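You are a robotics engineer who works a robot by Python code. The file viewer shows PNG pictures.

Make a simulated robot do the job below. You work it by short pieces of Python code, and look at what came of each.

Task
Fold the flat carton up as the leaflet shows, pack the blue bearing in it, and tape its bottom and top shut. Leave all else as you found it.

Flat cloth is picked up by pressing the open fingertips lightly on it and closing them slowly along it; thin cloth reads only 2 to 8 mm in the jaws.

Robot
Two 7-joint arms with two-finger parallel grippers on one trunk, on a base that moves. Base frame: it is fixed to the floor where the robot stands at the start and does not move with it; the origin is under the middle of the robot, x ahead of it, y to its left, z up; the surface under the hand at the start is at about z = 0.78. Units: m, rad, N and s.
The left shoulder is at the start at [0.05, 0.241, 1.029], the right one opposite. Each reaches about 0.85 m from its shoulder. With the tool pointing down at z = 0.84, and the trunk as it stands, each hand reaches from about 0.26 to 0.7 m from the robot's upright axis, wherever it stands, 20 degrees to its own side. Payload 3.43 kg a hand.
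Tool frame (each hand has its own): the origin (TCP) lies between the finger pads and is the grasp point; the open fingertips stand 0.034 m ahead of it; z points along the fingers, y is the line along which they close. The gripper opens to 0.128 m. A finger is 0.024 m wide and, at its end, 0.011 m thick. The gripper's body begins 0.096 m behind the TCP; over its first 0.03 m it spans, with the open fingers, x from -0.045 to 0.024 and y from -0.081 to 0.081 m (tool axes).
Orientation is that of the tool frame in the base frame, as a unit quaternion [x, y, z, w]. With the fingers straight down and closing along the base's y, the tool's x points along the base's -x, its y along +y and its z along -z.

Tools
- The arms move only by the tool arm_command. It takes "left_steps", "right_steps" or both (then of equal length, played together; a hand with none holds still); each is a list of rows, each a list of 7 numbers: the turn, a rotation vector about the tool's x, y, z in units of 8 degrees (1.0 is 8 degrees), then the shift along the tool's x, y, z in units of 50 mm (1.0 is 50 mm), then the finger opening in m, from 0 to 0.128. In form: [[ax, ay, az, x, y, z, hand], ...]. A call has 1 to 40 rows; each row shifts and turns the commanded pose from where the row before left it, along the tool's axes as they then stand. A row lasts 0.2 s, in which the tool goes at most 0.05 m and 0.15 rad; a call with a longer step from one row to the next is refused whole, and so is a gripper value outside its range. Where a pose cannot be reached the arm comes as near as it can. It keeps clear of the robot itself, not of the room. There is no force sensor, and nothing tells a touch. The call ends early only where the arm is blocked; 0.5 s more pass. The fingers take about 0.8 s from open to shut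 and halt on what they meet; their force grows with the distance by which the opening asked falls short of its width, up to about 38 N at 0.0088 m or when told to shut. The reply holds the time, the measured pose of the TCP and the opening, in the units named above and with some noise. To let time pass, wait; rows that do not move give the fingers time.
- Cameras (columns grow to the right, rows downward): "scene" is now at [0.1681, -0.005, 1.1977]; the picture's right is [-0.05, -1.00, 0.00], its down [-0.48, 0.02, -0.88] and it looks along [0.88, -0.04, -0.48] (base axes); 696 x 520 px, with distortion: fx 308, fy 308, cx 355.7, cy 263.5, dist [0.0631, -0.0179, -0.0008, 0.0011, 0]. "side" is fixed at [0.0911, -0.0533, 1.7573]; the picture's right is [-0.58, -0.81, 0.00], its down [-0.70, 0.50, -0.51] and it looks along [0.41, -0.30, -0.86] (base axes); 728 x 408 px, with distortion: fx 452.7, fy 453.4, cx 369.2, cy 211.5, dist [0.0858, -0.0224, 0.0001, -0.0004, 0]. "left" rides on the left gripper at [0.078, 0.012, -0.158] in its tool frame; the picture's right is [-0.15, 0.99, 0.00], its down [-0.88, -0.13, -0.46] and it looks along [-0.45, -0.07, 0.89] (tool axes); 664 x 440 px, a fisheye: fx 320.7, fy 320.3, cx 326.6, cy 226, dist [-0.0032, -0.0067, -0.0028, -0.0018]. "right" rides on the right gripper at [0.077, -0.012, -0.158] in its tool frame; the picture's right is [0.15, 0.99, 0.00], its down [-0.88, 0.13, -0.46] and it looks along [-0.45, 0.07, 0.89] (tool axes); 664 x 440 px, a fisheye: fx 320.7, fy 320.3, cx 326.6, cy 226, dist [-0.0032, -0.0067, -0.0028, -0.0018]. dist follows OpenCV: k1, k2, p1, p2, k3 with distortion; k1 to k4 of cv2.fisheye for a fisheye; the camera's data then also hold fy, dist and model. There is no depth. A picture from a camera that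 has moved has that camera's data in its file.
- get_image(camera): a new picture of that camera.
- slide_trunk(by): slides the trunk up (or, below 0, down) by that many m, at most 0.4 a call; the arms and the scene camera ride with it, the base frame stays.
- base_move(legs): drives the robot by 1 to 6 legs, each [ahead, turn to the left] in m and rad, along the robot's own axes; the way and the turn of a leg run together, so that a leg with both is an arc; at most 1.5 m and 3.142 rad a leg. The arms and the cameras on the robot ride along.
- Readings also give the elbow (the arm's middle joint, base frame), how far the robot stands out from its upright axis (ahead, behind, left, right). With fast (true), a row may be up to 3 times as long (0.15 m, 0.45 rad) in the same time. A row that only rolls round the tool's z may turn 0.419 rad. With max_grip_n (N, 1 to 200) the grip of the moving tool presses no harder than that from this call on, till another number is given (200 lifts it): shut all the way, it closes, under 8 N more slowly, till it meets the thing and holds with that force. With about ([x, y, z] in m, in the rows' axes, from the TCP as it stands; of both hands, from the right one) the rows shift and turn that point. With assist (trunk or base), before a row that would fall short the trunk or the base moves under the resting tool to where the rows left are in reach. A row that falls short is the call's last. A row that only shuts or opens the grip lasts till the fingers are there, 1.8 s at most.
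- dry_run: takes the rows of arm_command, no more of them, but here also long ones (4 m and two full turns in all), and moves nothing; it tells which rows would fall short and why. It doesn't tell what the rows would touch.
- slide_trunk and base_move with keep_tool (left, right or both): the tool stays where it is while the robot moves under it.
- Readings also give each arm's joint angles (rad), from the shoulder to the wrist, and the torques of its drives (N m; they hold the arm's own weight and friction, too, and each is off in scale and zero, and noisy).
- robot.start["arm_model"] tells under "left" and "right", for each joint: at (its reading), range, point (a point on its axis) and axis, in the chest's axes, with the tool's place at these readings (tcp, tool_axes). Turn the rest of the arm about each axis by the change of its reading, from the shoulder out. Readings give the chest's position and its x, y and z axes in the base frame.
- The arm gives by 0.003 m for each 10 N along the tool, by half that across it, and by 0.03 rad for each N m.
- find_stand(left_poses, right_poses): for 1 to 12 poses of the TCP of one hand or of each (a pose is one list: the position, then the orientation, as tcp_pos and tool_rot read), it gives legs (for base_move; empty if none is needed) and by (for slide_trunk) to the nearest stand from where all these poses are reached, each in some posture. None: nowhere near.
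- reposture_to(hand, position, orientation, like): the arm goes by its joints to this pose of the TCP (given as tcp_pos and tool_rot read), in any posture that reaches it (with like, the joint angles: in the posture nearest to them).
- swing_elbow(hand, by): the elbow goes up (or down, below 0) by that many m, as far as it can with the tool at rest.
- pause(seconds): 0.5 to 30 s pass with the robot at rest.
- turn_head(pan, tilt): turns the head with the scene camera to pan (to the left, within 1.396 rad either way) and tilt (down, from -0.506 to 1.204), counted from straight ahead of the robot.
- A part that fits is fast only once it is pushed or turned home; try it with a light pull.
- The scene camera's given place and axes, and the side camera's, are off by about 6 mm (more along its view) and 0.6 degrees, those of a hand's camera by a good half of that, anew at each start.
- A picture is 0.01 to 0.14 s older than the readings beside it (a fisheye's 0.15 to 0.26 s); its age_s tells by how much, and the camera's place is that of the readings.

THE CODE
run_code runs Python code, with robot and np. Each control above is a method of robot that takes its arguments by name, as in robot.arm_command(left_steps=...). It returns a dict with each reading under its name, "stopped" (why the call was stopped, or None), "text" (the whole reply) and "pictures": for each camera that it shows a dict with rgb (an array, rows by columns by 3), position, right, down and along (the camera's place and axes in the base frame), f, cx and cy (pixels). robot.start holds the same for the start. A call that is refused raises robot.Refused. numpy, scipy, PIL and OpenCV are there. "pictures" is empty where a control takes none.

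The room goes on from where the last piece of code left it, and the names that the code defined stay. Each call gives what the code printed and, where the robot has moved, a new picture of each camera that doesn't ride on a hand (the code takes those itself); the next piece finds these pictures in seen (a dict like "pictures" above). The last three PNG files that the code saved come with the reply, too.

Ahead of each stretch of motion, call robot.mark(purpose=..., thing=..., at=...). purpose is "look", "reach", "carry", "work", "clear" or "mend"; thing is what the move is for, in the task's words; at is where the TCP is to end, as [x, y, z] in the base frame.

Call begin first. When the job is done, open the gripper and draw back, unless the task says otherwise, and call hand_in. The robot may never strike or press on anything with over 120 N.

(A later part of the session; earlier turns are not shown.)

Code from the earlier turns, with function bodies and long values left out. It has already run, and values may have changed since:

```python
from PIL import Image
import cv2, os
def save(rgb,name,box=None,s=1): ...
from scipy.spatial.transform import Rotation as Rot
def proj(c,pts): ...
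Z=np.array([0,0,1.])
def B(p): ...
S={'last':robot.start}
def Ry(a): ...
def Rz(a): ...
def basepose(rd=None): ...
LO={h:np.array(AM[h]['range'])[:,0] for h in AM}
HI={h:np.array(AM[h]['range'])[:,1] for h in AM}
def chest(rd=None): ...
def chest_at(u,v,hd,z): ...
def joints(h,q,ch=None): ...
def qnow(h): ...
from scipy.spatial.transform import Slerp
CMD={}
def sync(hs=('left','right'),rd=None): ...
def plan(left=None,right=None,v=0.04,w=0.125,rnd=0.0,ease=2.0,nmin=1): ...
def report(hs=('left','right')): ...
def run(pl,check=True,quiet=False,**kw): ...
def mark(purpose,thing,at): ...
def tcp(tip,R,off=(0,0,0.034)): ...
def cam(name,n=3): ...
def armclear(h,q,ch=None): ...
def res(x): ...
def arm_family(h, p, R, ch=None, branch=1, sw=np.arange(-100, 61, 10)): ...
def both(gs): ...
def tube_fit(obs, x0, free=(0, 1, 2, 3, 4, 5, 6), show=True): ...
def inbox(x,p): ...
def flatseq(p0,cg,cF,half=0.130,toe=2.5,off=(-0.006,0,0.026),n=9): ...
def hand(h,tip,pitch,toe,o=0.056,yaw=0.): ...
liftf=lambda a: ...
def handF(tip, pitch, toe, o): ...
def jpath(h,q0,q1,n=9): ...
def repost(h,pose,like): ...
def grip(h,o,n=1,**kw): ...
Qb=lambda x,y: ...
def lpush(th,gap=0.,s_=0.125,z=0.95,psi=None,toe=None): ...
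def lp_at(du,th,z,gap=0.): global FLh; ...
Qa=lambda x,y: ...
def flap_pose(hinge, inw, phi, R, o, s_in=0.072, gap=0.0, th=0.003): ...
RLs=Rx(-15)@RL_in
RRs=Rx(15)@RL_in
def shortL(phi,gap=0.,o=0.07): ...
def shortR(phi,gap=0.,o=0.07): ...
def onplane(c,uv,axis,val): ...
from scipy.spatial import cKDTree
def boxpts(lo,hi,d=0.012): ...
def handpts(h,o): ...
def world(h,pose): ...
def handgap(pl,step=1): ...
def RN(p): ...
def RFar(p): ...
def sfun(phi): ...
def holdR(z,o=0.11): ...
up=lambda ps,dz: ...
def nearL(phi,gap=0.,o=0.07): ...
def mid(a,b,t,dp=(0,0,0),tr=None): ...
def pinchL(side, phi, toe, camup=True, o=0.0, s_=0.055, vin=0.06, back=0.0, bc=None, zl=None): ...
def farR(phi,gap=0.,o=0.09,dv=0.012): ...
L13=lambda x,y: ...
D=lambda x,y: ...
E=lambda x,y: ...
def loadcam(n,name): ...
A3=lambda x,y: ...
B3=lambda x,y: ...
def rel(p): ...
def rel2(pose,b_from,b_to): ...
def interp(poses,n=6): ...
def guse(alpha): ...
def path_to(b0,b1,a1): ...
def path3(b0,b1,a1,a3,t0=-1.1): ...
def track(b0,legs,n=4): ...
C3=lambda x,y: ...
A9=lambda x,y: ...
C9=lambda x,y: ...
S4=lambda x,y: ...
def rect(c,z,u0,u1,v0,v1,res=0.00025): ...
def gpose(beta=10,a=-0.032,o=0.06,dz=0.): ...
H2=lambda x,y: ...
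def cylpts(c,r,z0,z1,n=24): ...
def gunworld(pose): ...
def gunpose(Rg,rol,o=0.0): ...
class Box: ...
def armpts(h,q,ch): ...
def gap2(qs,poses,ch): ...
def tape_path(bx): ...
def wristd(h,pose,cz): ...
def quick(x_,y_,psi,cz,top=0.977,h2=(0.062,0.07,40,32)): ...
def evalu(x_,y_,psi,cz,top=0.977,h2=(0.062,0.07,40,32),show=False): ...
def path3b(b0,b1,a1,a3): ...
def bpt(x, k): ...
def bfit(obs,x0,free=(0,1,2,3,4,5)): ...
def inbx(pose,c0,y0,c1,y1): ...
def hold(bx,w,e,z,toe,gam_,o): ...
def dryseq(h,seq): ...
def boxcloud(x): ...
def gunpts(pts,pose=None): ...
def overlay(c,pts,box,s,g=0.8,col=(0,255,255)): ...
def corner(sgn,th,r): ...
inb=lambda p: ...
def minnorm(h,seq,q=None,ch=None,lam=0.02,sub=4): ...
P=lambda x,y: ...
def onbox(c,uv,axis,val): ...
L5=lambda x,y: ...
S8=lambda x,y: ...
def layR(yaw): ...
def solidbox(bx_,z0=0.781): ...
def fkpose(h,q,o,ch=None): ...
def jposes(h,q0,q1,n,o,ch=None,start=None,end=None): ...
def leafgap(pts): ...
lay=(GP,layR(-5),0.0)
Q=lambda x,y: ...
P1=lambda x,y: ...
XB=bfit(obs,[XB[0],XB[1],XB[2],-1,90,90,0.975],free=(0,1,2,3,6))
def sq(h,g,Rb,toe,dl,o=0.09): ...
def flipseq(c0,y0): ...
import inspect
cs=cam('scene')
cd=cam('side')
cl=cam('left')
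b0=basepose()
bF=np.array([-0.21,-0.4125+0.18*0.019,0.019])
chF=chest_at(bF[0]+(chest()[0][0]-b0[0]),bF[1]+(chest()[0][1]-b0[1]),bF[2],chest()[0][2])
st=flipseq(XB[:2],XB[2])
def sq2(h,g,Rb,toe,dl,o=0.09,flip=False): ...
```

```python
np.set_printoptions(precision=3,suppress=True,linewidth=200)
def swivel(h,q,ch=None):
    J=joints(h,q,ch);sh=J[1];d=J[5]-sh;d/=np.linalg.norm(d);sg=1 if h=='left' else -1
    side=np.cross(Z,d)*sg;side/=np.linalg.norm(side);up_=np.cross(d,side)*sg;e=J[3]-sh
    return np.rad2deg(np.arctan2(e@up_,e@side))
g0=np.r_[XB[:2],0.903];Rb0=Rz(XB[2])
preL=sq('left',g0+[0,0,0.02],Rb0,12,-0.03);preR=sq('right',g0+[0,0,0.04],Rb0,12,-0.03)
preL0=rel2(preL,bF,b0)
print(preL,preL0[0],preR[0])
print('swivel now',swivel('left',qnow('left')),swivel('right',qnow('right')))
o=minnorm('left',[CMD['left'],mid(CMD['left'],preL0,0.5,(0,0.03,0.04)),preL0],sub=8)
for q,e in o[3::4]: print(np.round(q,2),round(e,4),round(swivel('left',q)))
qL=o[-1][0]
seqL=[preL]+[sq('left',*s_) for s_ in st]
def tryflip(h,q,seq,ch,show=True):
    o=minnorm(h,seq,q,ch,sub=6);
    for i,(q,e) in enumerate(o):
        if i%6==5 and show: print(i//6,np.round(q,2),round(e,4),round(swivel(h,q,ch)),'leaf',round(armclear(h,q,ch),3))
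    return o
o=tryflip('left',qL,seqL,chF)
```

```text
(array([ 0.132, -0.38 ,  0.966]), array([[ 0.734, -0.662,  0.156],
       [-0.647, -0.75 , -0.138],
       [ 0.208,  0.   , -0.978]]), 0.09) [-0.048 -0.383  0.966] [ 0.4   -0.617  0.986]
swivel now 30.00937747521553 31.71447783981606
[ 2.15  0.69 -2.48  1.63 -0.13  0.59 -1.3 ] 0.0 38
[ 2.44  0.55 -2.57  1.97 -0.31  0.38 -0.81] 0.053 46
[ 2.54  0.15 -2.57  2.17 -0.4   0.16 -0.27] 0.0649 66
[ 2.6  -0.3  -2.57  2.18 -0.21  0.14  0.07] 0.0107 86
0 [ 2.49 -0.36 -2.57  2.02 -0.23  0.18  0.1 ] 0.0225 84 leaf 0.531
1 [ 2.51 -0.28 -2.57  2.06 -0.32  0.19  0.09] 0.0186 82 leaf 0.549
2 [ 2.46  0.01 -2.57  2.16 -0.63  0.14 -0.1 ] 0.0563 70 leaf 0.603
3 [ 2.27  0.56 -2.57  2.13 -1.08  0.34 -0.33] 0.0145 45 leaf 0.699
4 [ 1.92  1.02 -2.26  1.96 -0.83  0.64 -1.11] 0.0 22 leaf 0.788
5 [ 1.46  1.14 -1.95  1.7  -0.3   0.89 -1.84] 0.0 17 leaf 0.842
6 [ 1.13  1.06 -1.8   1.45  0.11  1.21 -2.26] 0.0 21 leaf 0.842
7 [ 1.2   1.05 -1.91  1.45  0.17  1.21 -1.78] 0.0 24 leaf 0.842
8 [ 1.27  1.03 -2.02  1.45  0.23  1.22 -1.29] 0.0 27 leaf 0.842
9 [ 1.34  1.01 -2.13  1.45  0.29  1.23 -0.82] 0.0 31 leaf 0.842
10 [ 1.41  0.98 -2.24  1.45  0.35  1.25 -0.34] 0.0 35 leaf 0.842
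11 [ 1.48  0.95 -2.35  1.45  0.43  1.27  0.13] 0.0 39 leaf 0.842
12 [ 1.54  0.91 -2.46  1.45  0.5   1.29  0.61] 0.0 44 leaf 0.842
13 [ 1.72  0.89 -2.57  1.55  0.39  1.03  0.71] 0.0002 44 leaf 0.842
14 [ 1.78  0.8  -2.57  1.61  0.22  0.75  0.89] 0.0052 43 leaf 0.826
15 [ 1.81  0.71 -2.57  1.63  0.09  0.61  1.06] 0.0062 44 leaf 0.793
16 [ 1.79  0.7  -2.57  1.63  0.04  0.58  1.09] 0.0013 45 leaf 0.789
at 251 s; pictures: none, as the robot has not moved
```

```python
fam=arm_family('left',CMD['left'][0],CMD['left'][1],None,1,np.array([-50,-40,-30,-20,-10,0]))
for s_,q,e,m in fam:
    print('--- swivel',s_,np.round(q,2),'elbow',e)
    o=minnorm('left',[CMD['left'],mid(CMD['left'],preL0,0.5,(0,0.03,0.04)),preL0],q,sub=8)
    print(np.round(o[-1][0],2),max(e for q,e in o),swivel('left',o[-1][0]),joints('left',o[-1][0])[3])
    o2=tryflip('left',o[-1][0],seqL,chF,False)
    Q=np.array([q for q,e in o2]);print('maxerr',max(e for q,e in o2),'margin',np.minimum(Q-LO['left'],HI['left']-Q).min(0),'end',Q[-1],'min q6',Q[:,5].min(),'sw',[round(swivel('left',Q[i],chF)) for i in(5,41,77,-1)])
```

```text
--- swivel 0 [ 1.48  0.73 -1.55  1.14 -0.62  1.04 -1.32] elbow [-0.104  0.025  1.207]
[ 2.06  0.26 -2.14  2.18 -1.6   0.86  1.11] 2.4115053751565047e-10 35.7908922383145 [-0.073 -0.102  1.364]
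maxerr 0.005268198909948533 margin [0.917 0.581 0.    0.352 1.257 0.747 0.796] end [ 1.786  0.699 -2.566  1.627  0.045  0.578  1.095] min q6 0.5783822565000255 sw [35, 16, 38, 45]
--- swivel -10 [ 1.35  0.71 -1.32  1.14 -0.8   1.1  -1.24] elbow [-0.106  0.022  1.182]
[ 1.74  0.4  -1.85  2.18 -1.75  1.2   1.07] 2.1467092059617195e-10 13.977319294262996 [-0.057 -0.062  1.275]
maxerr 3.1140002029185824e-11 margin [1.232 0.715 0.14  0.352 1.099 0.779 0.876] end [ 1.71   0.773 -2.426  1.627 -0.19   0.585  1.27 ] min q6 0.5854034700641206 sw [14, 10, 29, 37]
--- swivel -20 [ 1.24  0.68 -1.1   1.14 -0.98  1.18 -1.17] elbow [-0.107  0.016  1.157]
[ 1.5   0.44 -1.62  2.18 -1.85  1.43  1.02] 1.8880327836472818e-10 -0.9294054301102552 [-0.058 -0.052  1.208]
maxerr 1.9605236255362452e-11 margin [1.393 0.756 0.363 0.352 0.982 0.586 0.969] end [ 1.574  0.859 -2.203  1.627 -0.487  0.629  1.486] min q6 0.6289785639526368 sw [-1, 2, 21, 27]
--- swivel -30 [ 1.14  0.63 -0.89  1.14 -1.14  1.26 -1.12] elbow [-0.107  0.004  1.134]
[ 1.29  0.43 -1.43  2.18 -1.94  1.61  0.96] 1.699436118627889e-10 -13.14046172029705 [-0.067 -0.054  1.153]
maxerr 1.7592254336460157e-11 margin [1.561 0.754 0.612 0.352 0.879 0.406 1.074] end [ 1.406  0.918 -1.954  1.627 -0.732  0.701  1.652] min q6 0.7006591802951916 sw [-13, -6, 14, 17]
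--- swivel -40 [ 1.06  0.57 -0.7   1.14 -1.29  1.35 -1.09] elbow [-0.106 -0.01   1.113]
[ 1.12  0.39 -1.27  2.18 -2.03  1.77  0.89] 1.5636266991344984e-10 -24.08050885127394 [-0.08  -0.064  1.106]
maxerr 1.783757657478984e-11 margin [1.549 0.724 0.865 0.352 0.778 0.251 1.19 ] end [ 1.226  0.946 -1.701  1.627 -0.921  0.785  1.766] min q6 0.7848517583672842 sw [-24, -17, 7, 8]
--- swivel -50 [ 1.    0.49 -0.52  1.14 -1.44  1.44 -1.07] elbow [-0.104 -0.029  1.094]
[ 0.96  0.33 -1.12  2.18 -2.14  1.91  0.8 ] 1.4370746302445392e-10 -34.58092829640814 [-0.097 -0.081  1.065]
maxerr 1.8742315241324153e-11 margin [1.434 0.675 1.119 0.352 0.67  0.11  1.155] end [ 1.043  0.947 -1.447  1.627 -1.077  0.878  1.847] min q6 0.8779545963258479 sw [-34, -29, -1, 0]
at 251 s; pictures: none, as the robot has not moved
```

```python
DRV=0.185
bF=np.array([b0[0]+DRV*np.cos(b0[2]),b0[1]+DRV*np.sin(b0[2]),b0[2]]);chF=chest_at(bF[0],bF[1]-0.0002,bF[2],chest()[0][2])
preL=sq('left',g0+[0,0,0.02],Rb0,12,-0.03);preR=sq('right',g0+[0,0,0.097],Rb0,12,-0.025)
preL0=rel2(preL,bF,b0);preR0=rel2(preR,bF,b0);print(preL0[0],preR0[0])
cR=CMD['right'];r1=(cR[0]+[-0.008,0,0.075],cR[1],0.05)
def yawpath(a,b,yaw_total,t,dp=(0,0,0),o=None):
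    # rotate about the vertical by yaw_total*t plus slerp of the remainder
    Rrem=Rz(-yaw_total)@b[1];Rm=Slerp([0,1],Rot.from_matrix([a[1],Rrem]))(t).as_matrix()
    return (a[0]+(b[0]-a[0])*t+np.array(dp),Rz(yaw_total*t)@Rm,a[2]+(b[2]-a[2])*t if o is None else o)
seqR0=[r1,yawpath(r1,preR0,143,0.3,(0,-0.02,0.03)),yawpath(r1,preR0,143,0.65,(0,-0.03,0.04)),preR0]
o=minnorm('right',[cR]+seqR0,sub=6)
for q,e in o[5::6]: print(np.round(q,2),round(e,4),round(swivel('right',q)),round(armclear('right',q),3))
qR=o[-1][0]
print('drive leaf',[round(armclear('right',qR,chest_at(b0[0]+d,b0[1]+d*b0[2],b0[2],1.23)),3) for d in np.linspace(0,DRV,5)])
nearR=sq('right',g0+[0,0,0.01],Rb0,12,-0.015)
seqR=[preR,nearR]+[sq('right',*s_) for s_ in st]
o2=tryflip('right',qR,seqR,chF)
gw=gunworld(CMD['right']);kt=cKDTree(gw)
bxU=Box(XB[0],XB[1],XB[2],0.977)
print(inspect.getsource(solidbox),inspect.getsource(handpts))
print('hand-gun',[round(kt.query(world('right',p))[0].min(),3) for p in seqR])
print('hand-leaf',[round(leafgap(world('right',p)),3) for p in interp([cR]+seqR0,2)],[round(leafgap(world('right',p)),3) for p in seqR])
```

```text
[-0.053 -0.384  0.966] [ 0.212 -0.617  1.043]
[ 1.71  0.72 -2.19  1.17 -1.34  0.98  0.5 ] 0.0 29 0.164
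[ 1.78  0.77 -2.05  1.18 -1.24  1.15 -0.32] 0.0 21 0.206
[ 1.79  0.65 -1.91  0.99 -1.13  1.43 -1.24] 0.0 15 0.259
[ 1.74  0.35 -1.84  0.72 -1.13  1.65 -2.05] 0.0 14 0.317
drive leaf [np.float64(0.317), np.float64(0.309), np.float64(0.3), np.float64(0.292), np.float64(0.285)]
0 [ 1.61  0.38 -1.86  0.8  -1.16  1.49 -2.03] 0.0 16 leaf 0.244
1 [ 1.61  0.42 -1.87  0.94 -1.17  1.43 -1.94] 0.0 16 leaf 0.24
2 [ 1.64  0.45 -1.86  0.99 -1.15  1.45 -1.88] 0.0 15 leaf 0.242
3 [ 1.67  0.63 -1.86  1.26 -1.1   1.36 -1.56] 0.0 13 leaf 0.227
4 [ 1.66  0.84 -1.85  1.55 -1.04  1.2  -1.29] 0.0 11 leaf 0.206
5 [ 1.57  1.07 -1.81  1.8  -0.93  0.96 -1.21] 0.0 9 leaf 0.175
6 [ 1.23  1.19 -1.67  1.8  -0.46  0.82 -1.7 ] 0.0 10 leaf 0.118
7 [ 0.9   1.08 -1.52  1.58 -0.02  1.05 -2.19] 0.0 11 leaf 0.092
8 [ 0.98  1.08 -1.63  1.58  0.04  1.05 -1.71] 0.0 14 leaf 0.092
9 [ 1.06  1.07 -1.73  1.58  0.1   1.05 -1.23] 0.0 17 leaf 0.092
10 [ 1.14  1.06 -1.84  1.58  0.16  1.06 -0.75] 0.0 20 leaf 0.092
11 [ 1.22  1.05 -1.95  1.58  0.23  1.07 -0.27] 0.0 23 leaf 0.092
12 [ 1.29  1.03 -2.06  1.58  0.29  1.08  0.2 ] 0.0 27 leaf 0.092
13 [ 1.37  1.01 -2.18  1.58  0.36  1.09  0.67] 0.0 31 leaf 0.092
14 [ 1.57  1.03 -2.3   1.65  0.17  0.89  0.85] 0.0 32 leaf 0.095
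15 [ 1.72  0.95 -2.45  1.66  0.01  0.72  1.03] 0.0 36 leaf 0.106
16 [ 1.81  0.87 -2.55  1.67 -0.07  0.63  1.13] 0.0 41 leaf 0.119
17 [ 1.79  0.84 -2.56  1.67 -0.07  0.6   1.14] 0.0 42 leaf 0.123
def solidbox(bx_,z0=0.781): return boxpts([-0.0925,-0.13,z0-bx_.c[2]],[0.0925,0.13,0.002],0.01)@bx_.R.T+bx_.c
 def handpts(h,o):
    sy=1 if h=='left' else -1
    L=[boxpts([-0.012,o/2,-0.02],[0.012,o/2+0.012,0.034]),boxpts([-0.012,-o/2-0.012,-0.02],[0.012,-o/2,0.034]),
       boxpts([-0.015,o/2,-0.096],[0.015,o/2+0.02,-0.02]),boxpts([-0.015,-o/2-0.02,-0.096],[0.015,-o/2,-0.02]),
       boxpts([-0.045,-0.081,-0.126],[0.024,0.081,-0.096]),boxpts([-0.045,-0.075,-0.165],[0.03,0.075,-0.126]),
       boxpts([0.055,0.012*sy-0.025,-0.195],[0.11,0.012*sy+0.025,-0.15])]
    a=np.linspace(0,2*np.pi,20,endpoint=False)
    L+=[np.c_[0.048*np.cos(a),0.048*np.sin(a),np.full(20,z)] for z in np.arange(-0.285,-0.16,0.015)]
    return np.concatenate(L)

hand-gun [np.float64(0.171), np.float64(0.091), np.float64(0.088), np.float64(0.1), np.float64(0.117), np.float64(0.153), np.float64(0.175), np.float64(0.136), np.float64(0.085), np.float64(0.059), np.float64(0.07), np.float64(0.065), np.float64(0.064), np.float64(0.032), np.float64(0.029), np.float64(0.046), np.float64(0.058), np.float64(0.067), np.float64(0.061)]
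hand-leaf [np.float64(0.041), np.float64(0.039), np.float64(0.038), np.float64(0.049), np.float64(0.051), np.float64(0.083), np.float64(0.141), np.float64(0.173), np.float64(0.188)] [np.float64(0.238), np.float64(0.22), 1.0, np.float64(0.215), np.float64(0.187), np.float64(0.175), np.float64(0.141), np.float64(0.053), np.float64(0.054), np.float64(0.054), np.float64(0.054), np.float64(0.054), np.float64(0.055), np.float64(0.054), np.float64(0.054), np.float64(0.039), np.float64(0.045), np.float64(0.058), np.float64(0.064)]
at 251 s; pictures: none, as the robot has not moved
```

```python
mark('reach','carton',preL[0])
rd=robot.swing_elbow(hand='left',by=-0.135);S['last']=rd;print(rd['stopped']);report(('left',));print(swivel('left',qnow('left')))
cL=CMD['left']
seqL0=[mid(cL,preL0,0.2,(0,0.01,0.015)),mid(cL,preL0,0.5,(0,0.025,0.035)),mid(cL,preL0,0.8,(0,0.015,0.02)),preL0]
rOpen=(cR[0],cR[1],0.05)
kb=cKDTree(solidbox(bxU))
print('L-box',[round(kb.query(world('left',p))[0].min(),3) for p in interp([cL]+seqL0,2)])
print('R-box',[round(kb.query(world('right',p))[0].min(),3) for p in interp([rOpen]+seqR0,2)])
print('R-box drive',[round(kb.query(world('right',(preR0[0]+[d,0,0],preR0[1],0.09)))[0].min(),3) for d in np.linspace(0,DRV,5)])
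print('L-box drive',[round(kb.query(world('left',(preL0[0]+[d,0,0],preL0[1],0.09)))[0].min(),3) for d in np.linspace(0,DRV,5)])
print(dryseq('left',seqL0)[:300]);print(dryseq('right',seqR0)[:300])
```

```text
None
left p [ 0.217 -0.271  1.069] err mm [0.2 1.3 1.2] rot [-0.   0.1  0. ] open 0.0901 
   q [1.206, 0.67, -1.035, 1.143, -1.028, 1.199, -1.154] elbow [-0.109  0.014  1.149] tq [15.41, 2.39, 5.32, 3.33, 0.93, -0.4, 0.05]
t 253.2 chest [-0.389 -0.412  1.232]
-23.113820010598786
L-box [np.float64(0.09), np.float64(0.078), np.float64(0.076), np.float64(0.084), np.float64(0.103), np.float64(0.117), np.float64(0.139), np.float64(0.153), np.float64(0.166)]
R-box [np.float64(0.063), np.float64(0.066), np.float64(0.071), np.float64(0.093), np.float64(0.096), np.float64(0.079), np.float64(0.051), np.float64(0.027), np.float64(0.028)]
R-box drive [np.float64(0.028), np.float64(0.028), np.float64(0.028), np.float64(0.031), np.float64(0.043)]
L-box drive [np.float64(0.166), np.float64(0.132), np.float64(0.097), np.float64(0.062), np.float64(0.028)]
every row is in reach
every row is in reach
at 253 s; pictures: scene, side
```

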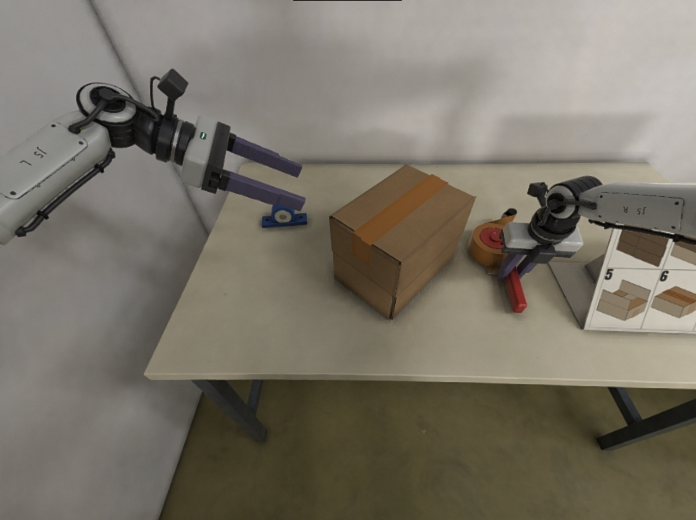

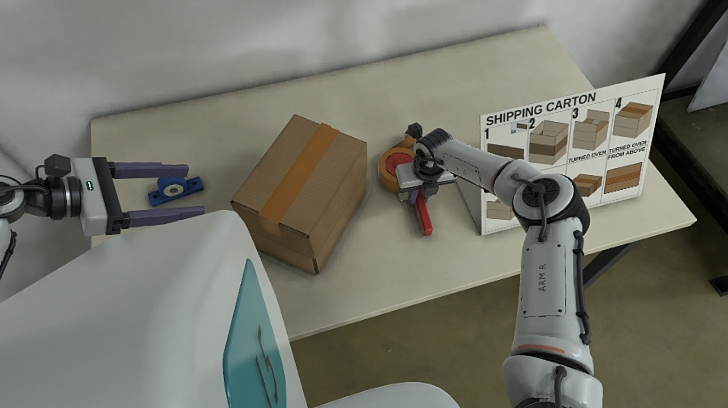

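```python
rr_lay_closed=cam('right')
mark('clear','tape gun',r1[0])
grip('right',0.05,quiet=True)
rr_lay_open=cam('right')
mark('reach','carton',preR0[0])
pl=plan(left=seqL0,right=seqR0,v=0.04,w=0.13,rnd=0.0)
print(len(pl['left']),handgap(pl,3))
run(pl)
cs=cam('scene');cd=cam('side');cr=cam('right')
im=np.concatenate([rr_lay_closed['rgb'],rr_lay_open['rgb']],1);save(im,'s1.png',None,1)
save(cd['rgb'],'s2.png',None,2);save(cr['rgb'],'s3.png',None,1.5)
```

```text
23 [0.366 0.345 0.34  0.336 0.311 0.266 0.231 0.213]
left p [-0.053 -0.384  0.966] err mm [-0.5  0.1 -0.1] rot [-0.2 -0.3  0.1] open 0.0901 
   q [1.4, 0.436, -1.531, 2.199, -1.901, 1.522, 1.012] elbow [-0.063 -0.049  1.18 ] tq [10.69, 0.08, 5.45, 1.77, -0.14, -0.11, 0.07]
right p [ 0.211 -0.616  1.044] err mm [-0.3  0.5  0.9] rot [-0.2 -0.1  0. ] open 0.0899 
   q [1.737, 0.361, -1.819, 0.728, -1.145, 1.658, -2.047] elbow [-0.039 -0.74   1.275] tq [16.11, -0.4, 4.68, -1.67, 0.2, 0.09, 0.05]
t 260.0 chest [-0.391 -0.412  1.228]
at 260 s; pictures: scene, side, s1.png, s2.png, s3.png
```

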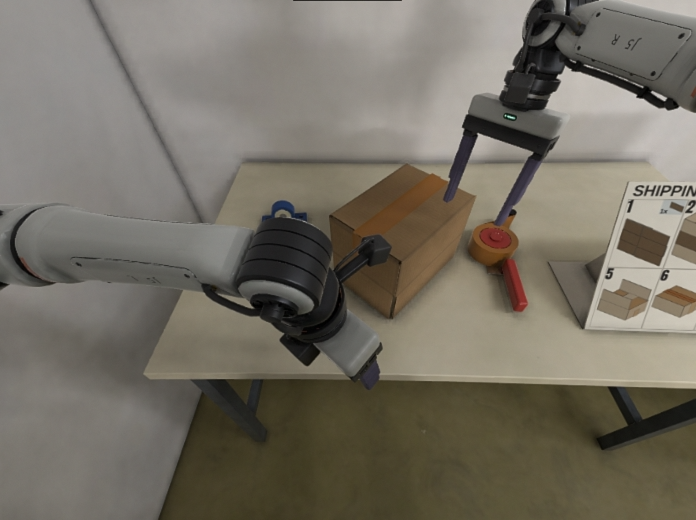

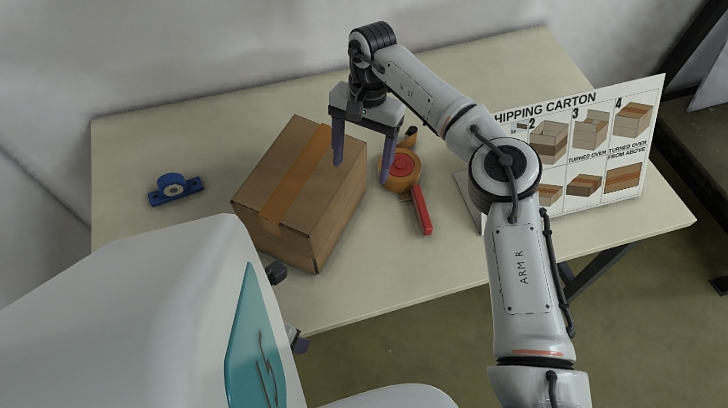

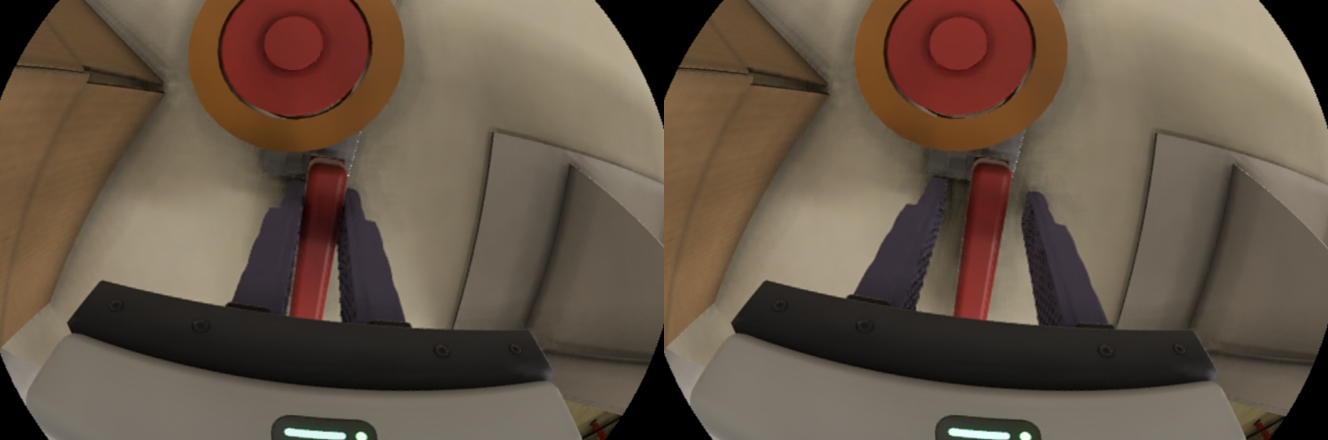

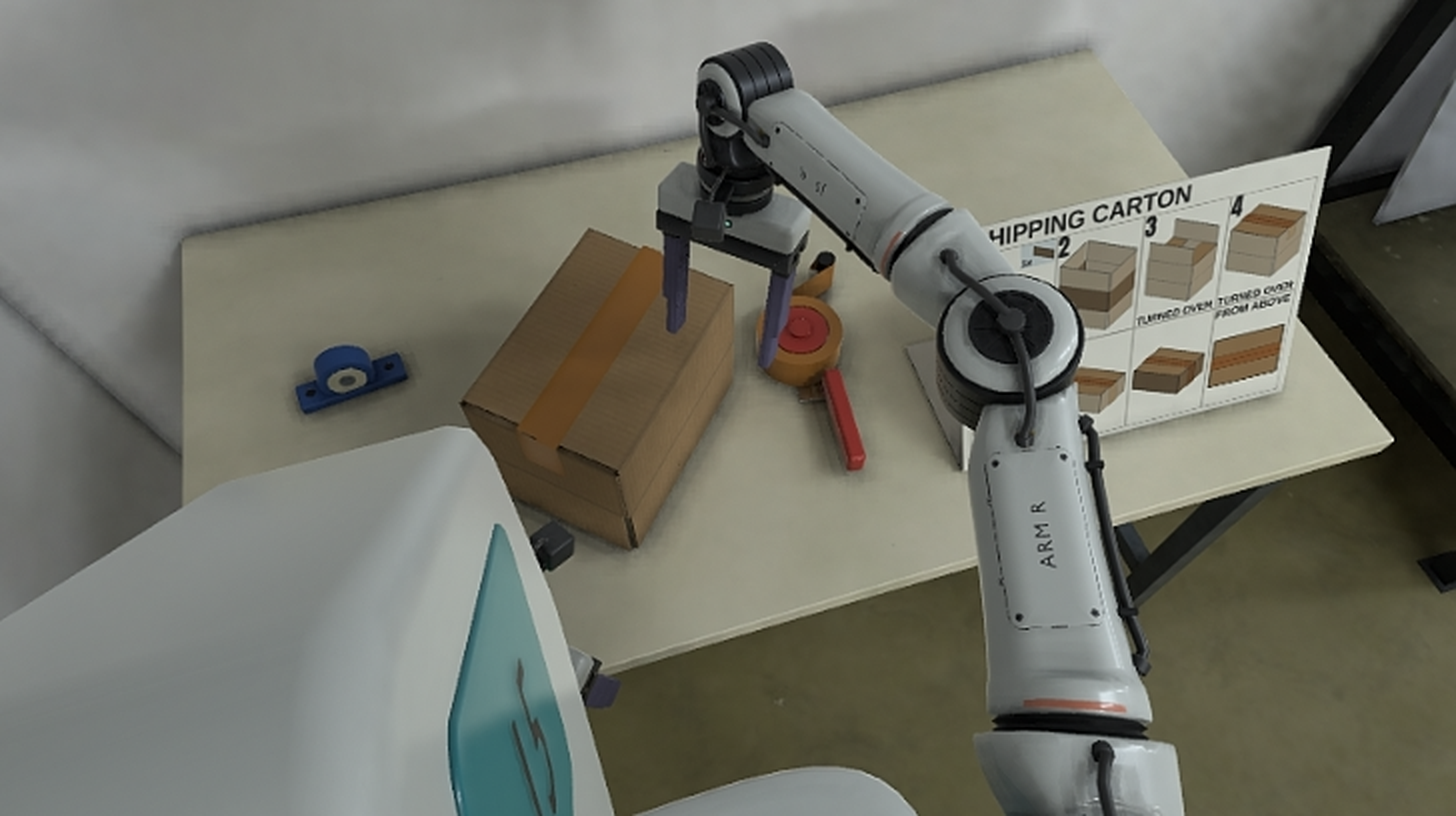

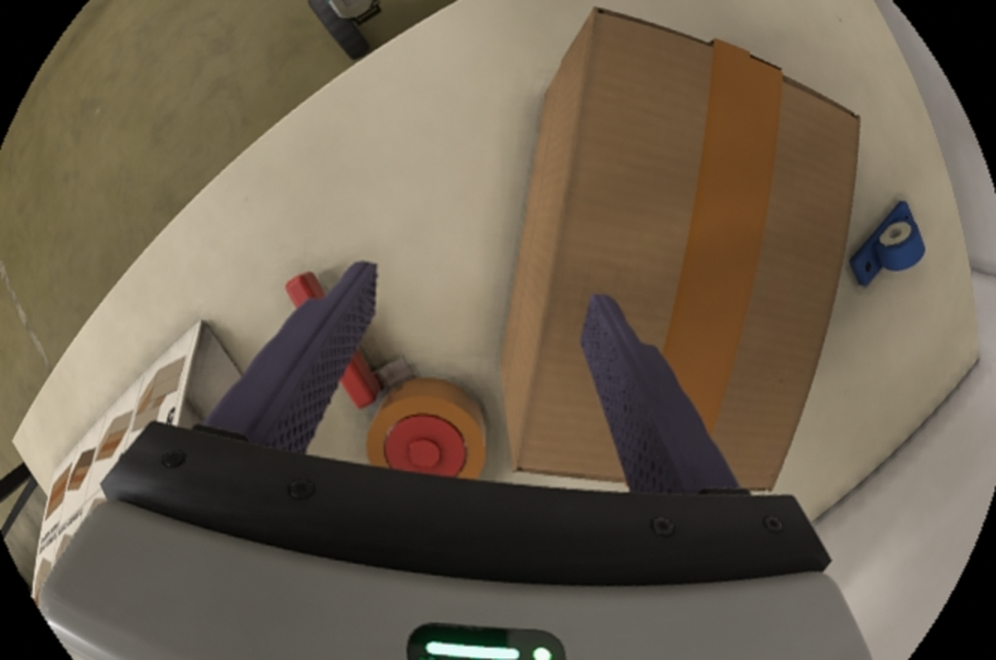

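```python
cd_bear=cd;cr_bear=cr;cd_gunlay=cd
mark('reach','carton',preR[0])
rd=robot.base_move(legs=[[DRV,0.0]]);S['last']=rd;print(rd['stopped']);sync();print(basepose());report()
cs=cam('scene');cl=cam('left');cr=cam('right')
pts=[bpt(XB,(k,e,w)) for k in'tlb' for e in(1,-1) for w in(1,-1)]
def ov(c,pts,name,box=None,s=2):
    box=box or (0,0,c['rgb'].shape[1],c['rgb'].shape[0])
    im=overlay(c,[],box,s).copy()
    for uv in proj(c,np.array([B(p) for p in pts])):
        if np.isfinite(uv).all() and abs(uv).max()<5000: cv2.circle(im,(int(round((uv[0]-box[0]+.5)*s)),int(round((uv[1]-box[1]+.5)*s))),3,(0,255,255),1)
    if name: Image.fromarray(im).save(name)
    return im
ov(cs,pts,'s1.png');ov(cl,pts,'s2.png');ov(cr,pts,'s3.png');
```

```text
None
[-0.208 -0.41   0.018]
left p [ 0.13  -0.378  0.967] err mm [0. 0. 0.] rot [0. 0. 0.] open 0.0901 
   q [1.401, 0.433, -1.529, 2.192, -1.892, 1.525, 1.007] elbow [ 0.122 -0.051  1.179] tq [11.31, -0.61, 5.5, 1.81, -0.16, -0.05, 0.13]
right p [ 0.395 -0.612  1.044] err mm [0. 0. 0.] rot [0. 0. 0.] open 0.0899 
   q [1.737, 0.361, -1.82, 0.728, -1.145, 1.658, -2.047] elbow [ 0.143 -0.732  1.272] tq [16.8, -1.07, 4.46, -1.85, 0.22, 0.09, -0.05]
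t 262.0 chest [-0.207 -0.409  1.228]
at 262 s; pictures: scene, side, s1.png, s2.png, s3.png
```

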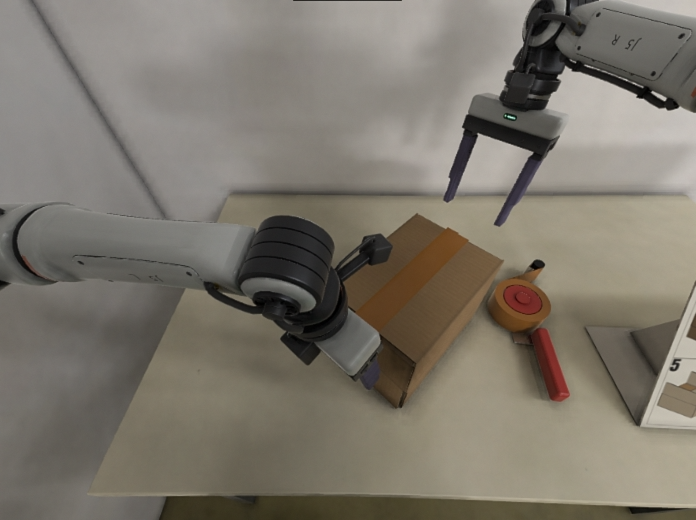

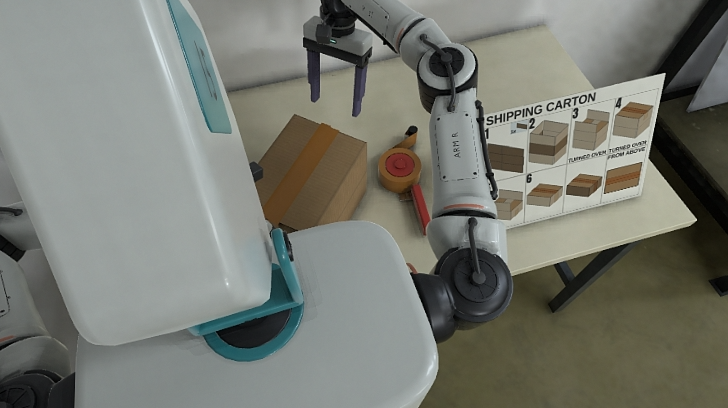

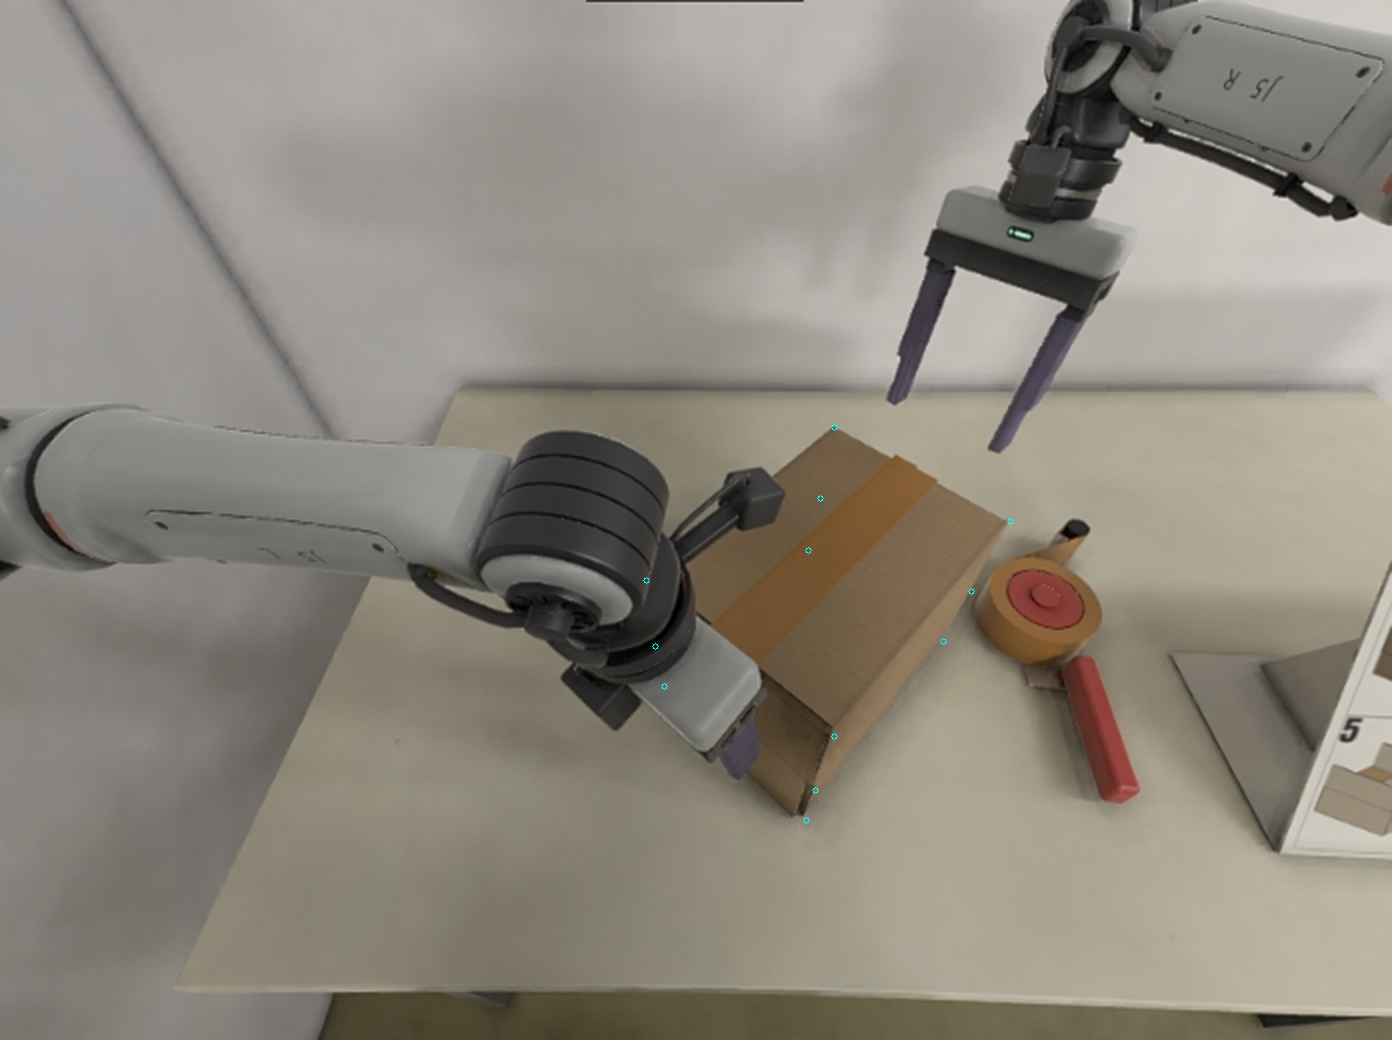

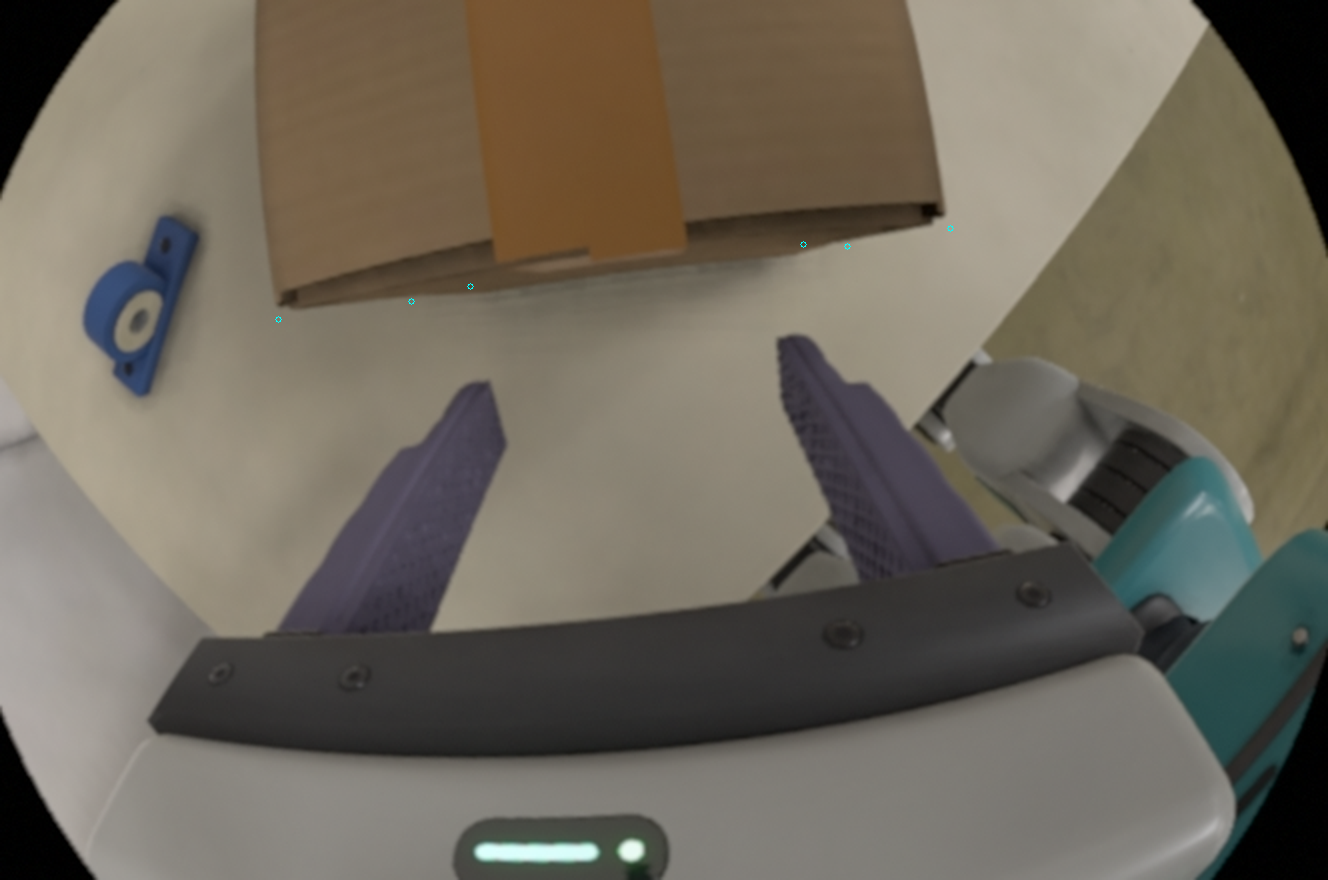

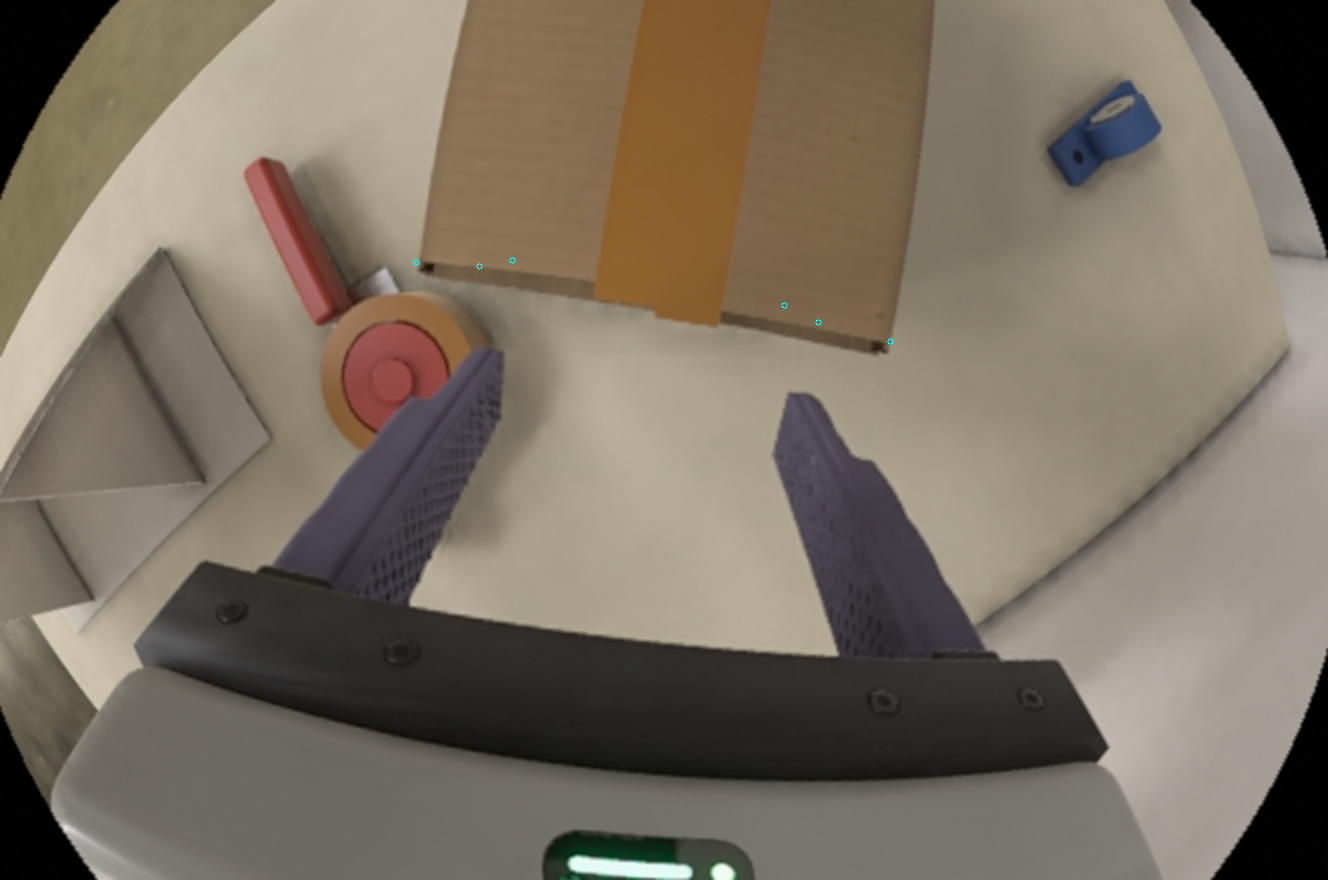

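```python
P2=lambda x,y,s=2:np.array([(x+.5)/s-.5,(y+.5)/s-.5])
obs=[(cl,('t',1,1),P2(279,308)),(cl,('t',1,-1),P2(943,221)),(cr,('t',-1,-1),P2(418,272)),(cr,('t',-1,1),P2(889,353)),(cs,('t',-1,1),P2(835,429)),(cs,('t',-1,-1),P2(1007,522)),(cs,('t',1,-1),P2(831,729))]
XB2=bfit(obs,XB,free=(0,1,2,3,6))
XB2b=bfit(obs[:4],XB,free=(0,1,2,3,6))
for c,k,uv in obs[:4]: print(k,Rz(-XB2[2])@(onplane(c,uv,2,0.975)-np.r_[XB2[:2],0]))
st=flipseq(XB2[:2],XB2[2]);g0=np.r_[XB2[:2],0.903];Rb0=Rz(XB2[2])
for h in('left','right'):
    seq=[sq(h,g0+[0,0,0.005],Rb0,12,-0.012)]+[sq(h,*s_) for s_ in st]
    print(h,dryseq(h,seq)[:600])
```

```text
box [ 0.269 -0.499 48.649 -1.464 90.    90.     0.975] res [-0.5 -0.5 -0.4 -0.6  0.6 -2.1 -0.5 -2.3 -0.3 -1.5  0.7 -0.7  1.6  2.3]
box [ 0.269 -0.5   48.721 -1.507 90.    90.     0.975] res [-0.4 -0.7  0.1 -0.9  0.6 -2.  -0.3 -2.2]
('t', 1, 1) [0.091 0.128 0.975]
('t', 1, -1) [-0.092  0.133  0.975]
('t', -1, -1) [-0.092 -0.129  0.975]
('t', -1, 1) [ 0.092 -0.134  0.975]
left every row is in reach
right every row is in reach
at 262 s; pictures: scene, side
```

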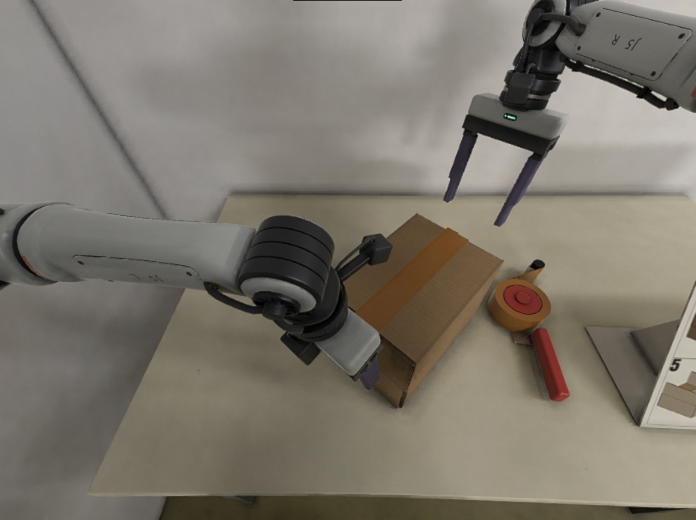

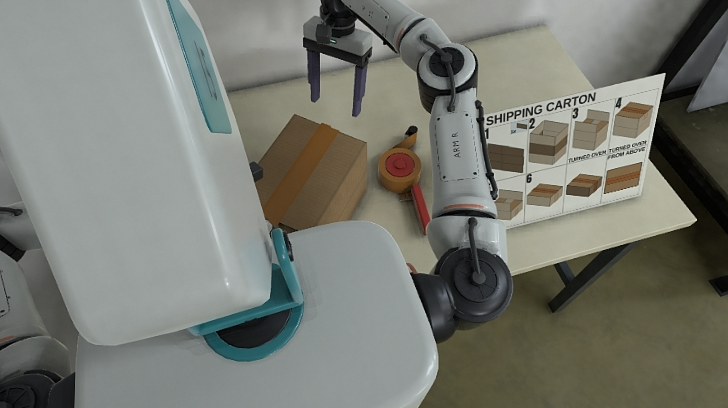

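```python
YF=47.2
st=flipseq(XB2[:2],YF);Rb0=Rz(YF)
W={h:[sq(h,g0+[0,0,0.02],Rb0,12,-0.02),sq(h,g0,Rb0,12,-0.008),sq(h,*st[0])] for h in('left','right')}
mark('reach','carton',W['right'][-1][0])
pl=plan(left=W['left'],right=W['right'],v=[0.035,0.02,0.006],rnd=0.3)
run(pl)
cs=cam('scene');cl=cam('left');cr=cam('right')
im=np.concatenate([cl['rgb'],cr['rgb']],1);save(im,'s1.png',None,1.3)
```

```text
left p [ 0.161 -0.399  0.942] err mm [-4.1  5.  -3.4] rot [ 1.3  1.4 -0.1] open 0.0901 
   q [1.372, 0.356, -1.56, 2.014, -1.901, 1.489, 0.888] elbow [ 0.129 -0.072  1.17 ] tq [16.16, -2.6, 10.94, -1.96, -3.82, -3.19, 0.08]
right p [ 0.38  -0.605  0.947] err mm [ 7.3 -9.6  0.7] rot [-1.4 -1.4 -0.2] open 0.0899 
   q [1.602, 0.436, -1.845, 0.93, -1.223, 1.44, -1.923] elbow [ 0.14  -0.754  1.23 ] tq [11.97, -8.78, 7.26, 5.7, 5.28, 1.82, 0.06]
t 263.7 chest [-0.206 -0.409  1.229]
at 264 s; pictures: scene, side, s1.png
```

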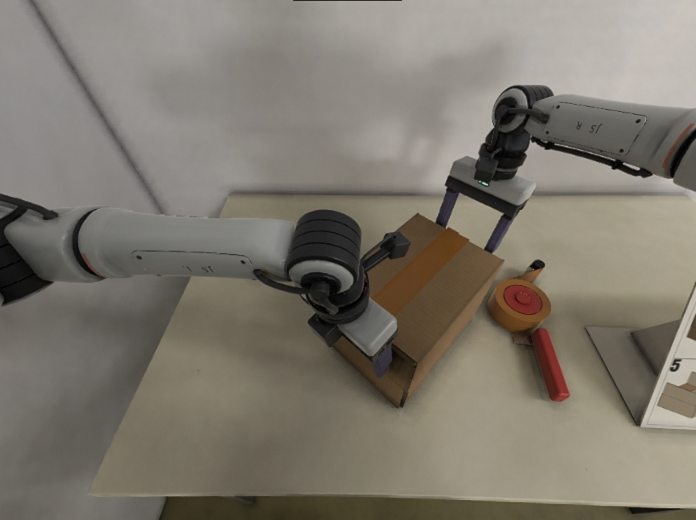

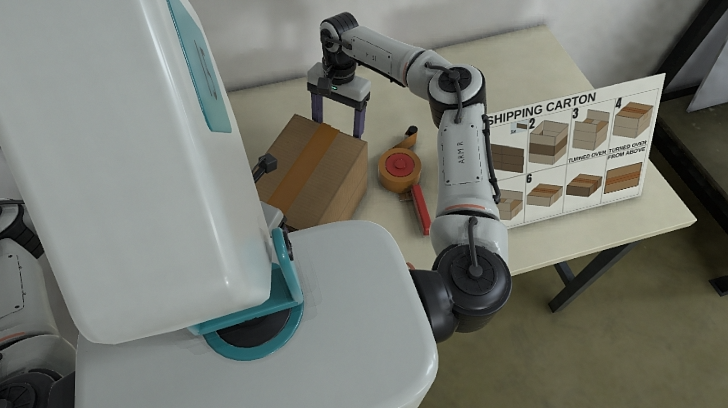

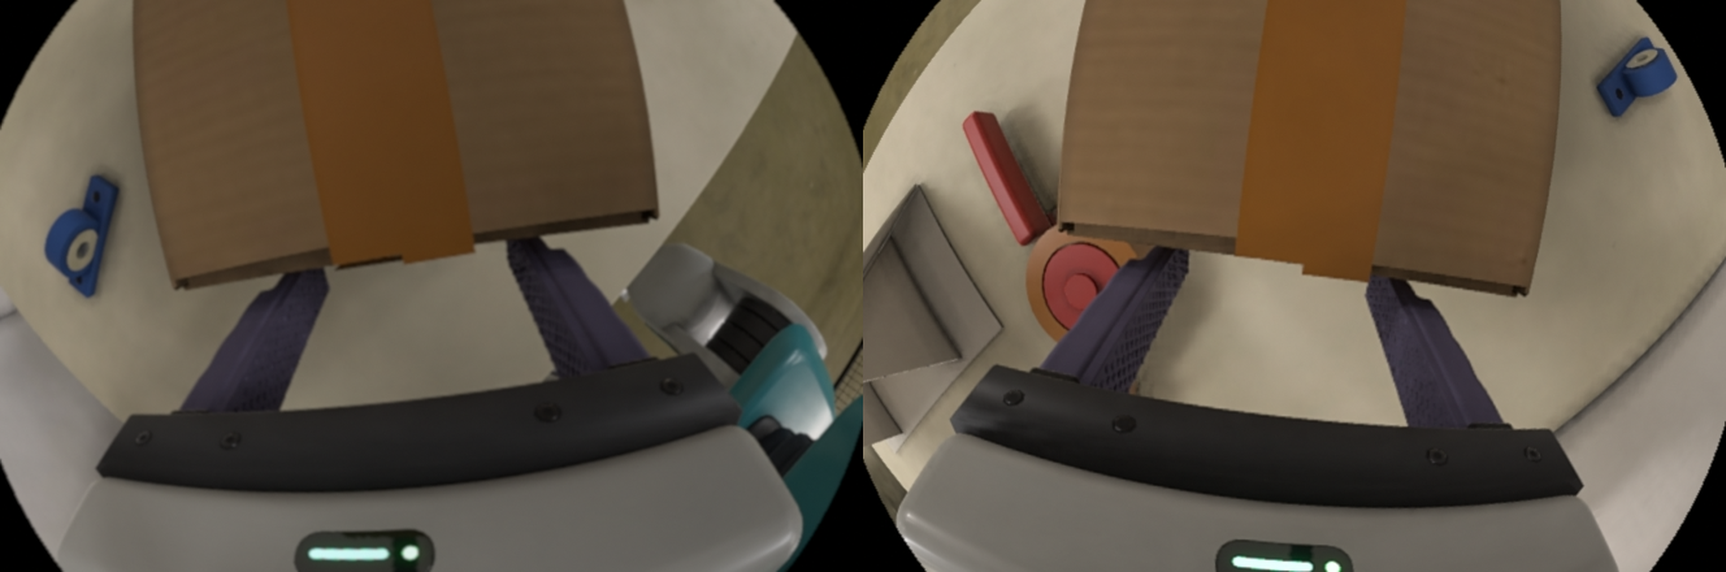

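```python
st=[(g,R,toe,dl-0.0007) for g,R,toe,dl in flipseq(XB2[:2],YF)]
def fine(st_,n=6):
    out=[]
    for a,b in zip(st_[:-1],st_[1:]):
        sl=Slerp([0,1],Rot.from_matrix([a[1],b[1]]))
        for t in np.linspace(0,1,n+1)[1:]: out.append((np.array(a[0])+(np.array(b[0])-np.array(a[0]))*t,sl(t).as_matrix(),a[2]+(b[2]-a[2])*t,a[3]+(b[3]-a[3])*t))
    return out
f1=fine(st[:7])
W={h:[sq(h,*s_) for s_ in f1] for h in('left','right')}
pl=plan(left=W['left'],right=W['right'],v=0.022,w=0.085)
print(len(pl['left']))
mark('work','carton',W['right'][-1][0])
run(pl)
cs=cam('scene');cl=cam('left');cr=cam('right')
im=np.concatenate([cl['rgb'],cr['rgb']],1);save(im,'s1.png',None,1.3);save(cs['rgb'],'s2.png',None,2)
```

```text
23
left p [ 0.208 -0.217  0.97 ] err mm [ 2.7  9.9 -1.6] rot [ 0.3  0.1 -0. ] open 0.0901 
   q [0.618, 1.031, -1.063, 1.436, -0.283, 1.25, -1.983] elbow [-0.055  0.093  1.091] tq [8.97, -2.11, 4.05, 9.71, 1.22, 0.19, 0.1]
right p [ 0.207 -0.553  0.969] err mm [  1.8 -10.4  -2.8] rot [-0.5 -0.  -0.1] open 0.0899 
   q [0.869, 1.087, -1.47, 1.557, -0.047, 1.082, -2.161] elbow [-0.02  -0.912  1.128] tq [9.69, -5.24, 5.97, 7.26, 1.01, 0.49, 0.05]
t 268.8 chest [-0.205 -0.409  1.23 ]
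at 269 s; pictures: scene, side, s1.png, s2.png
```

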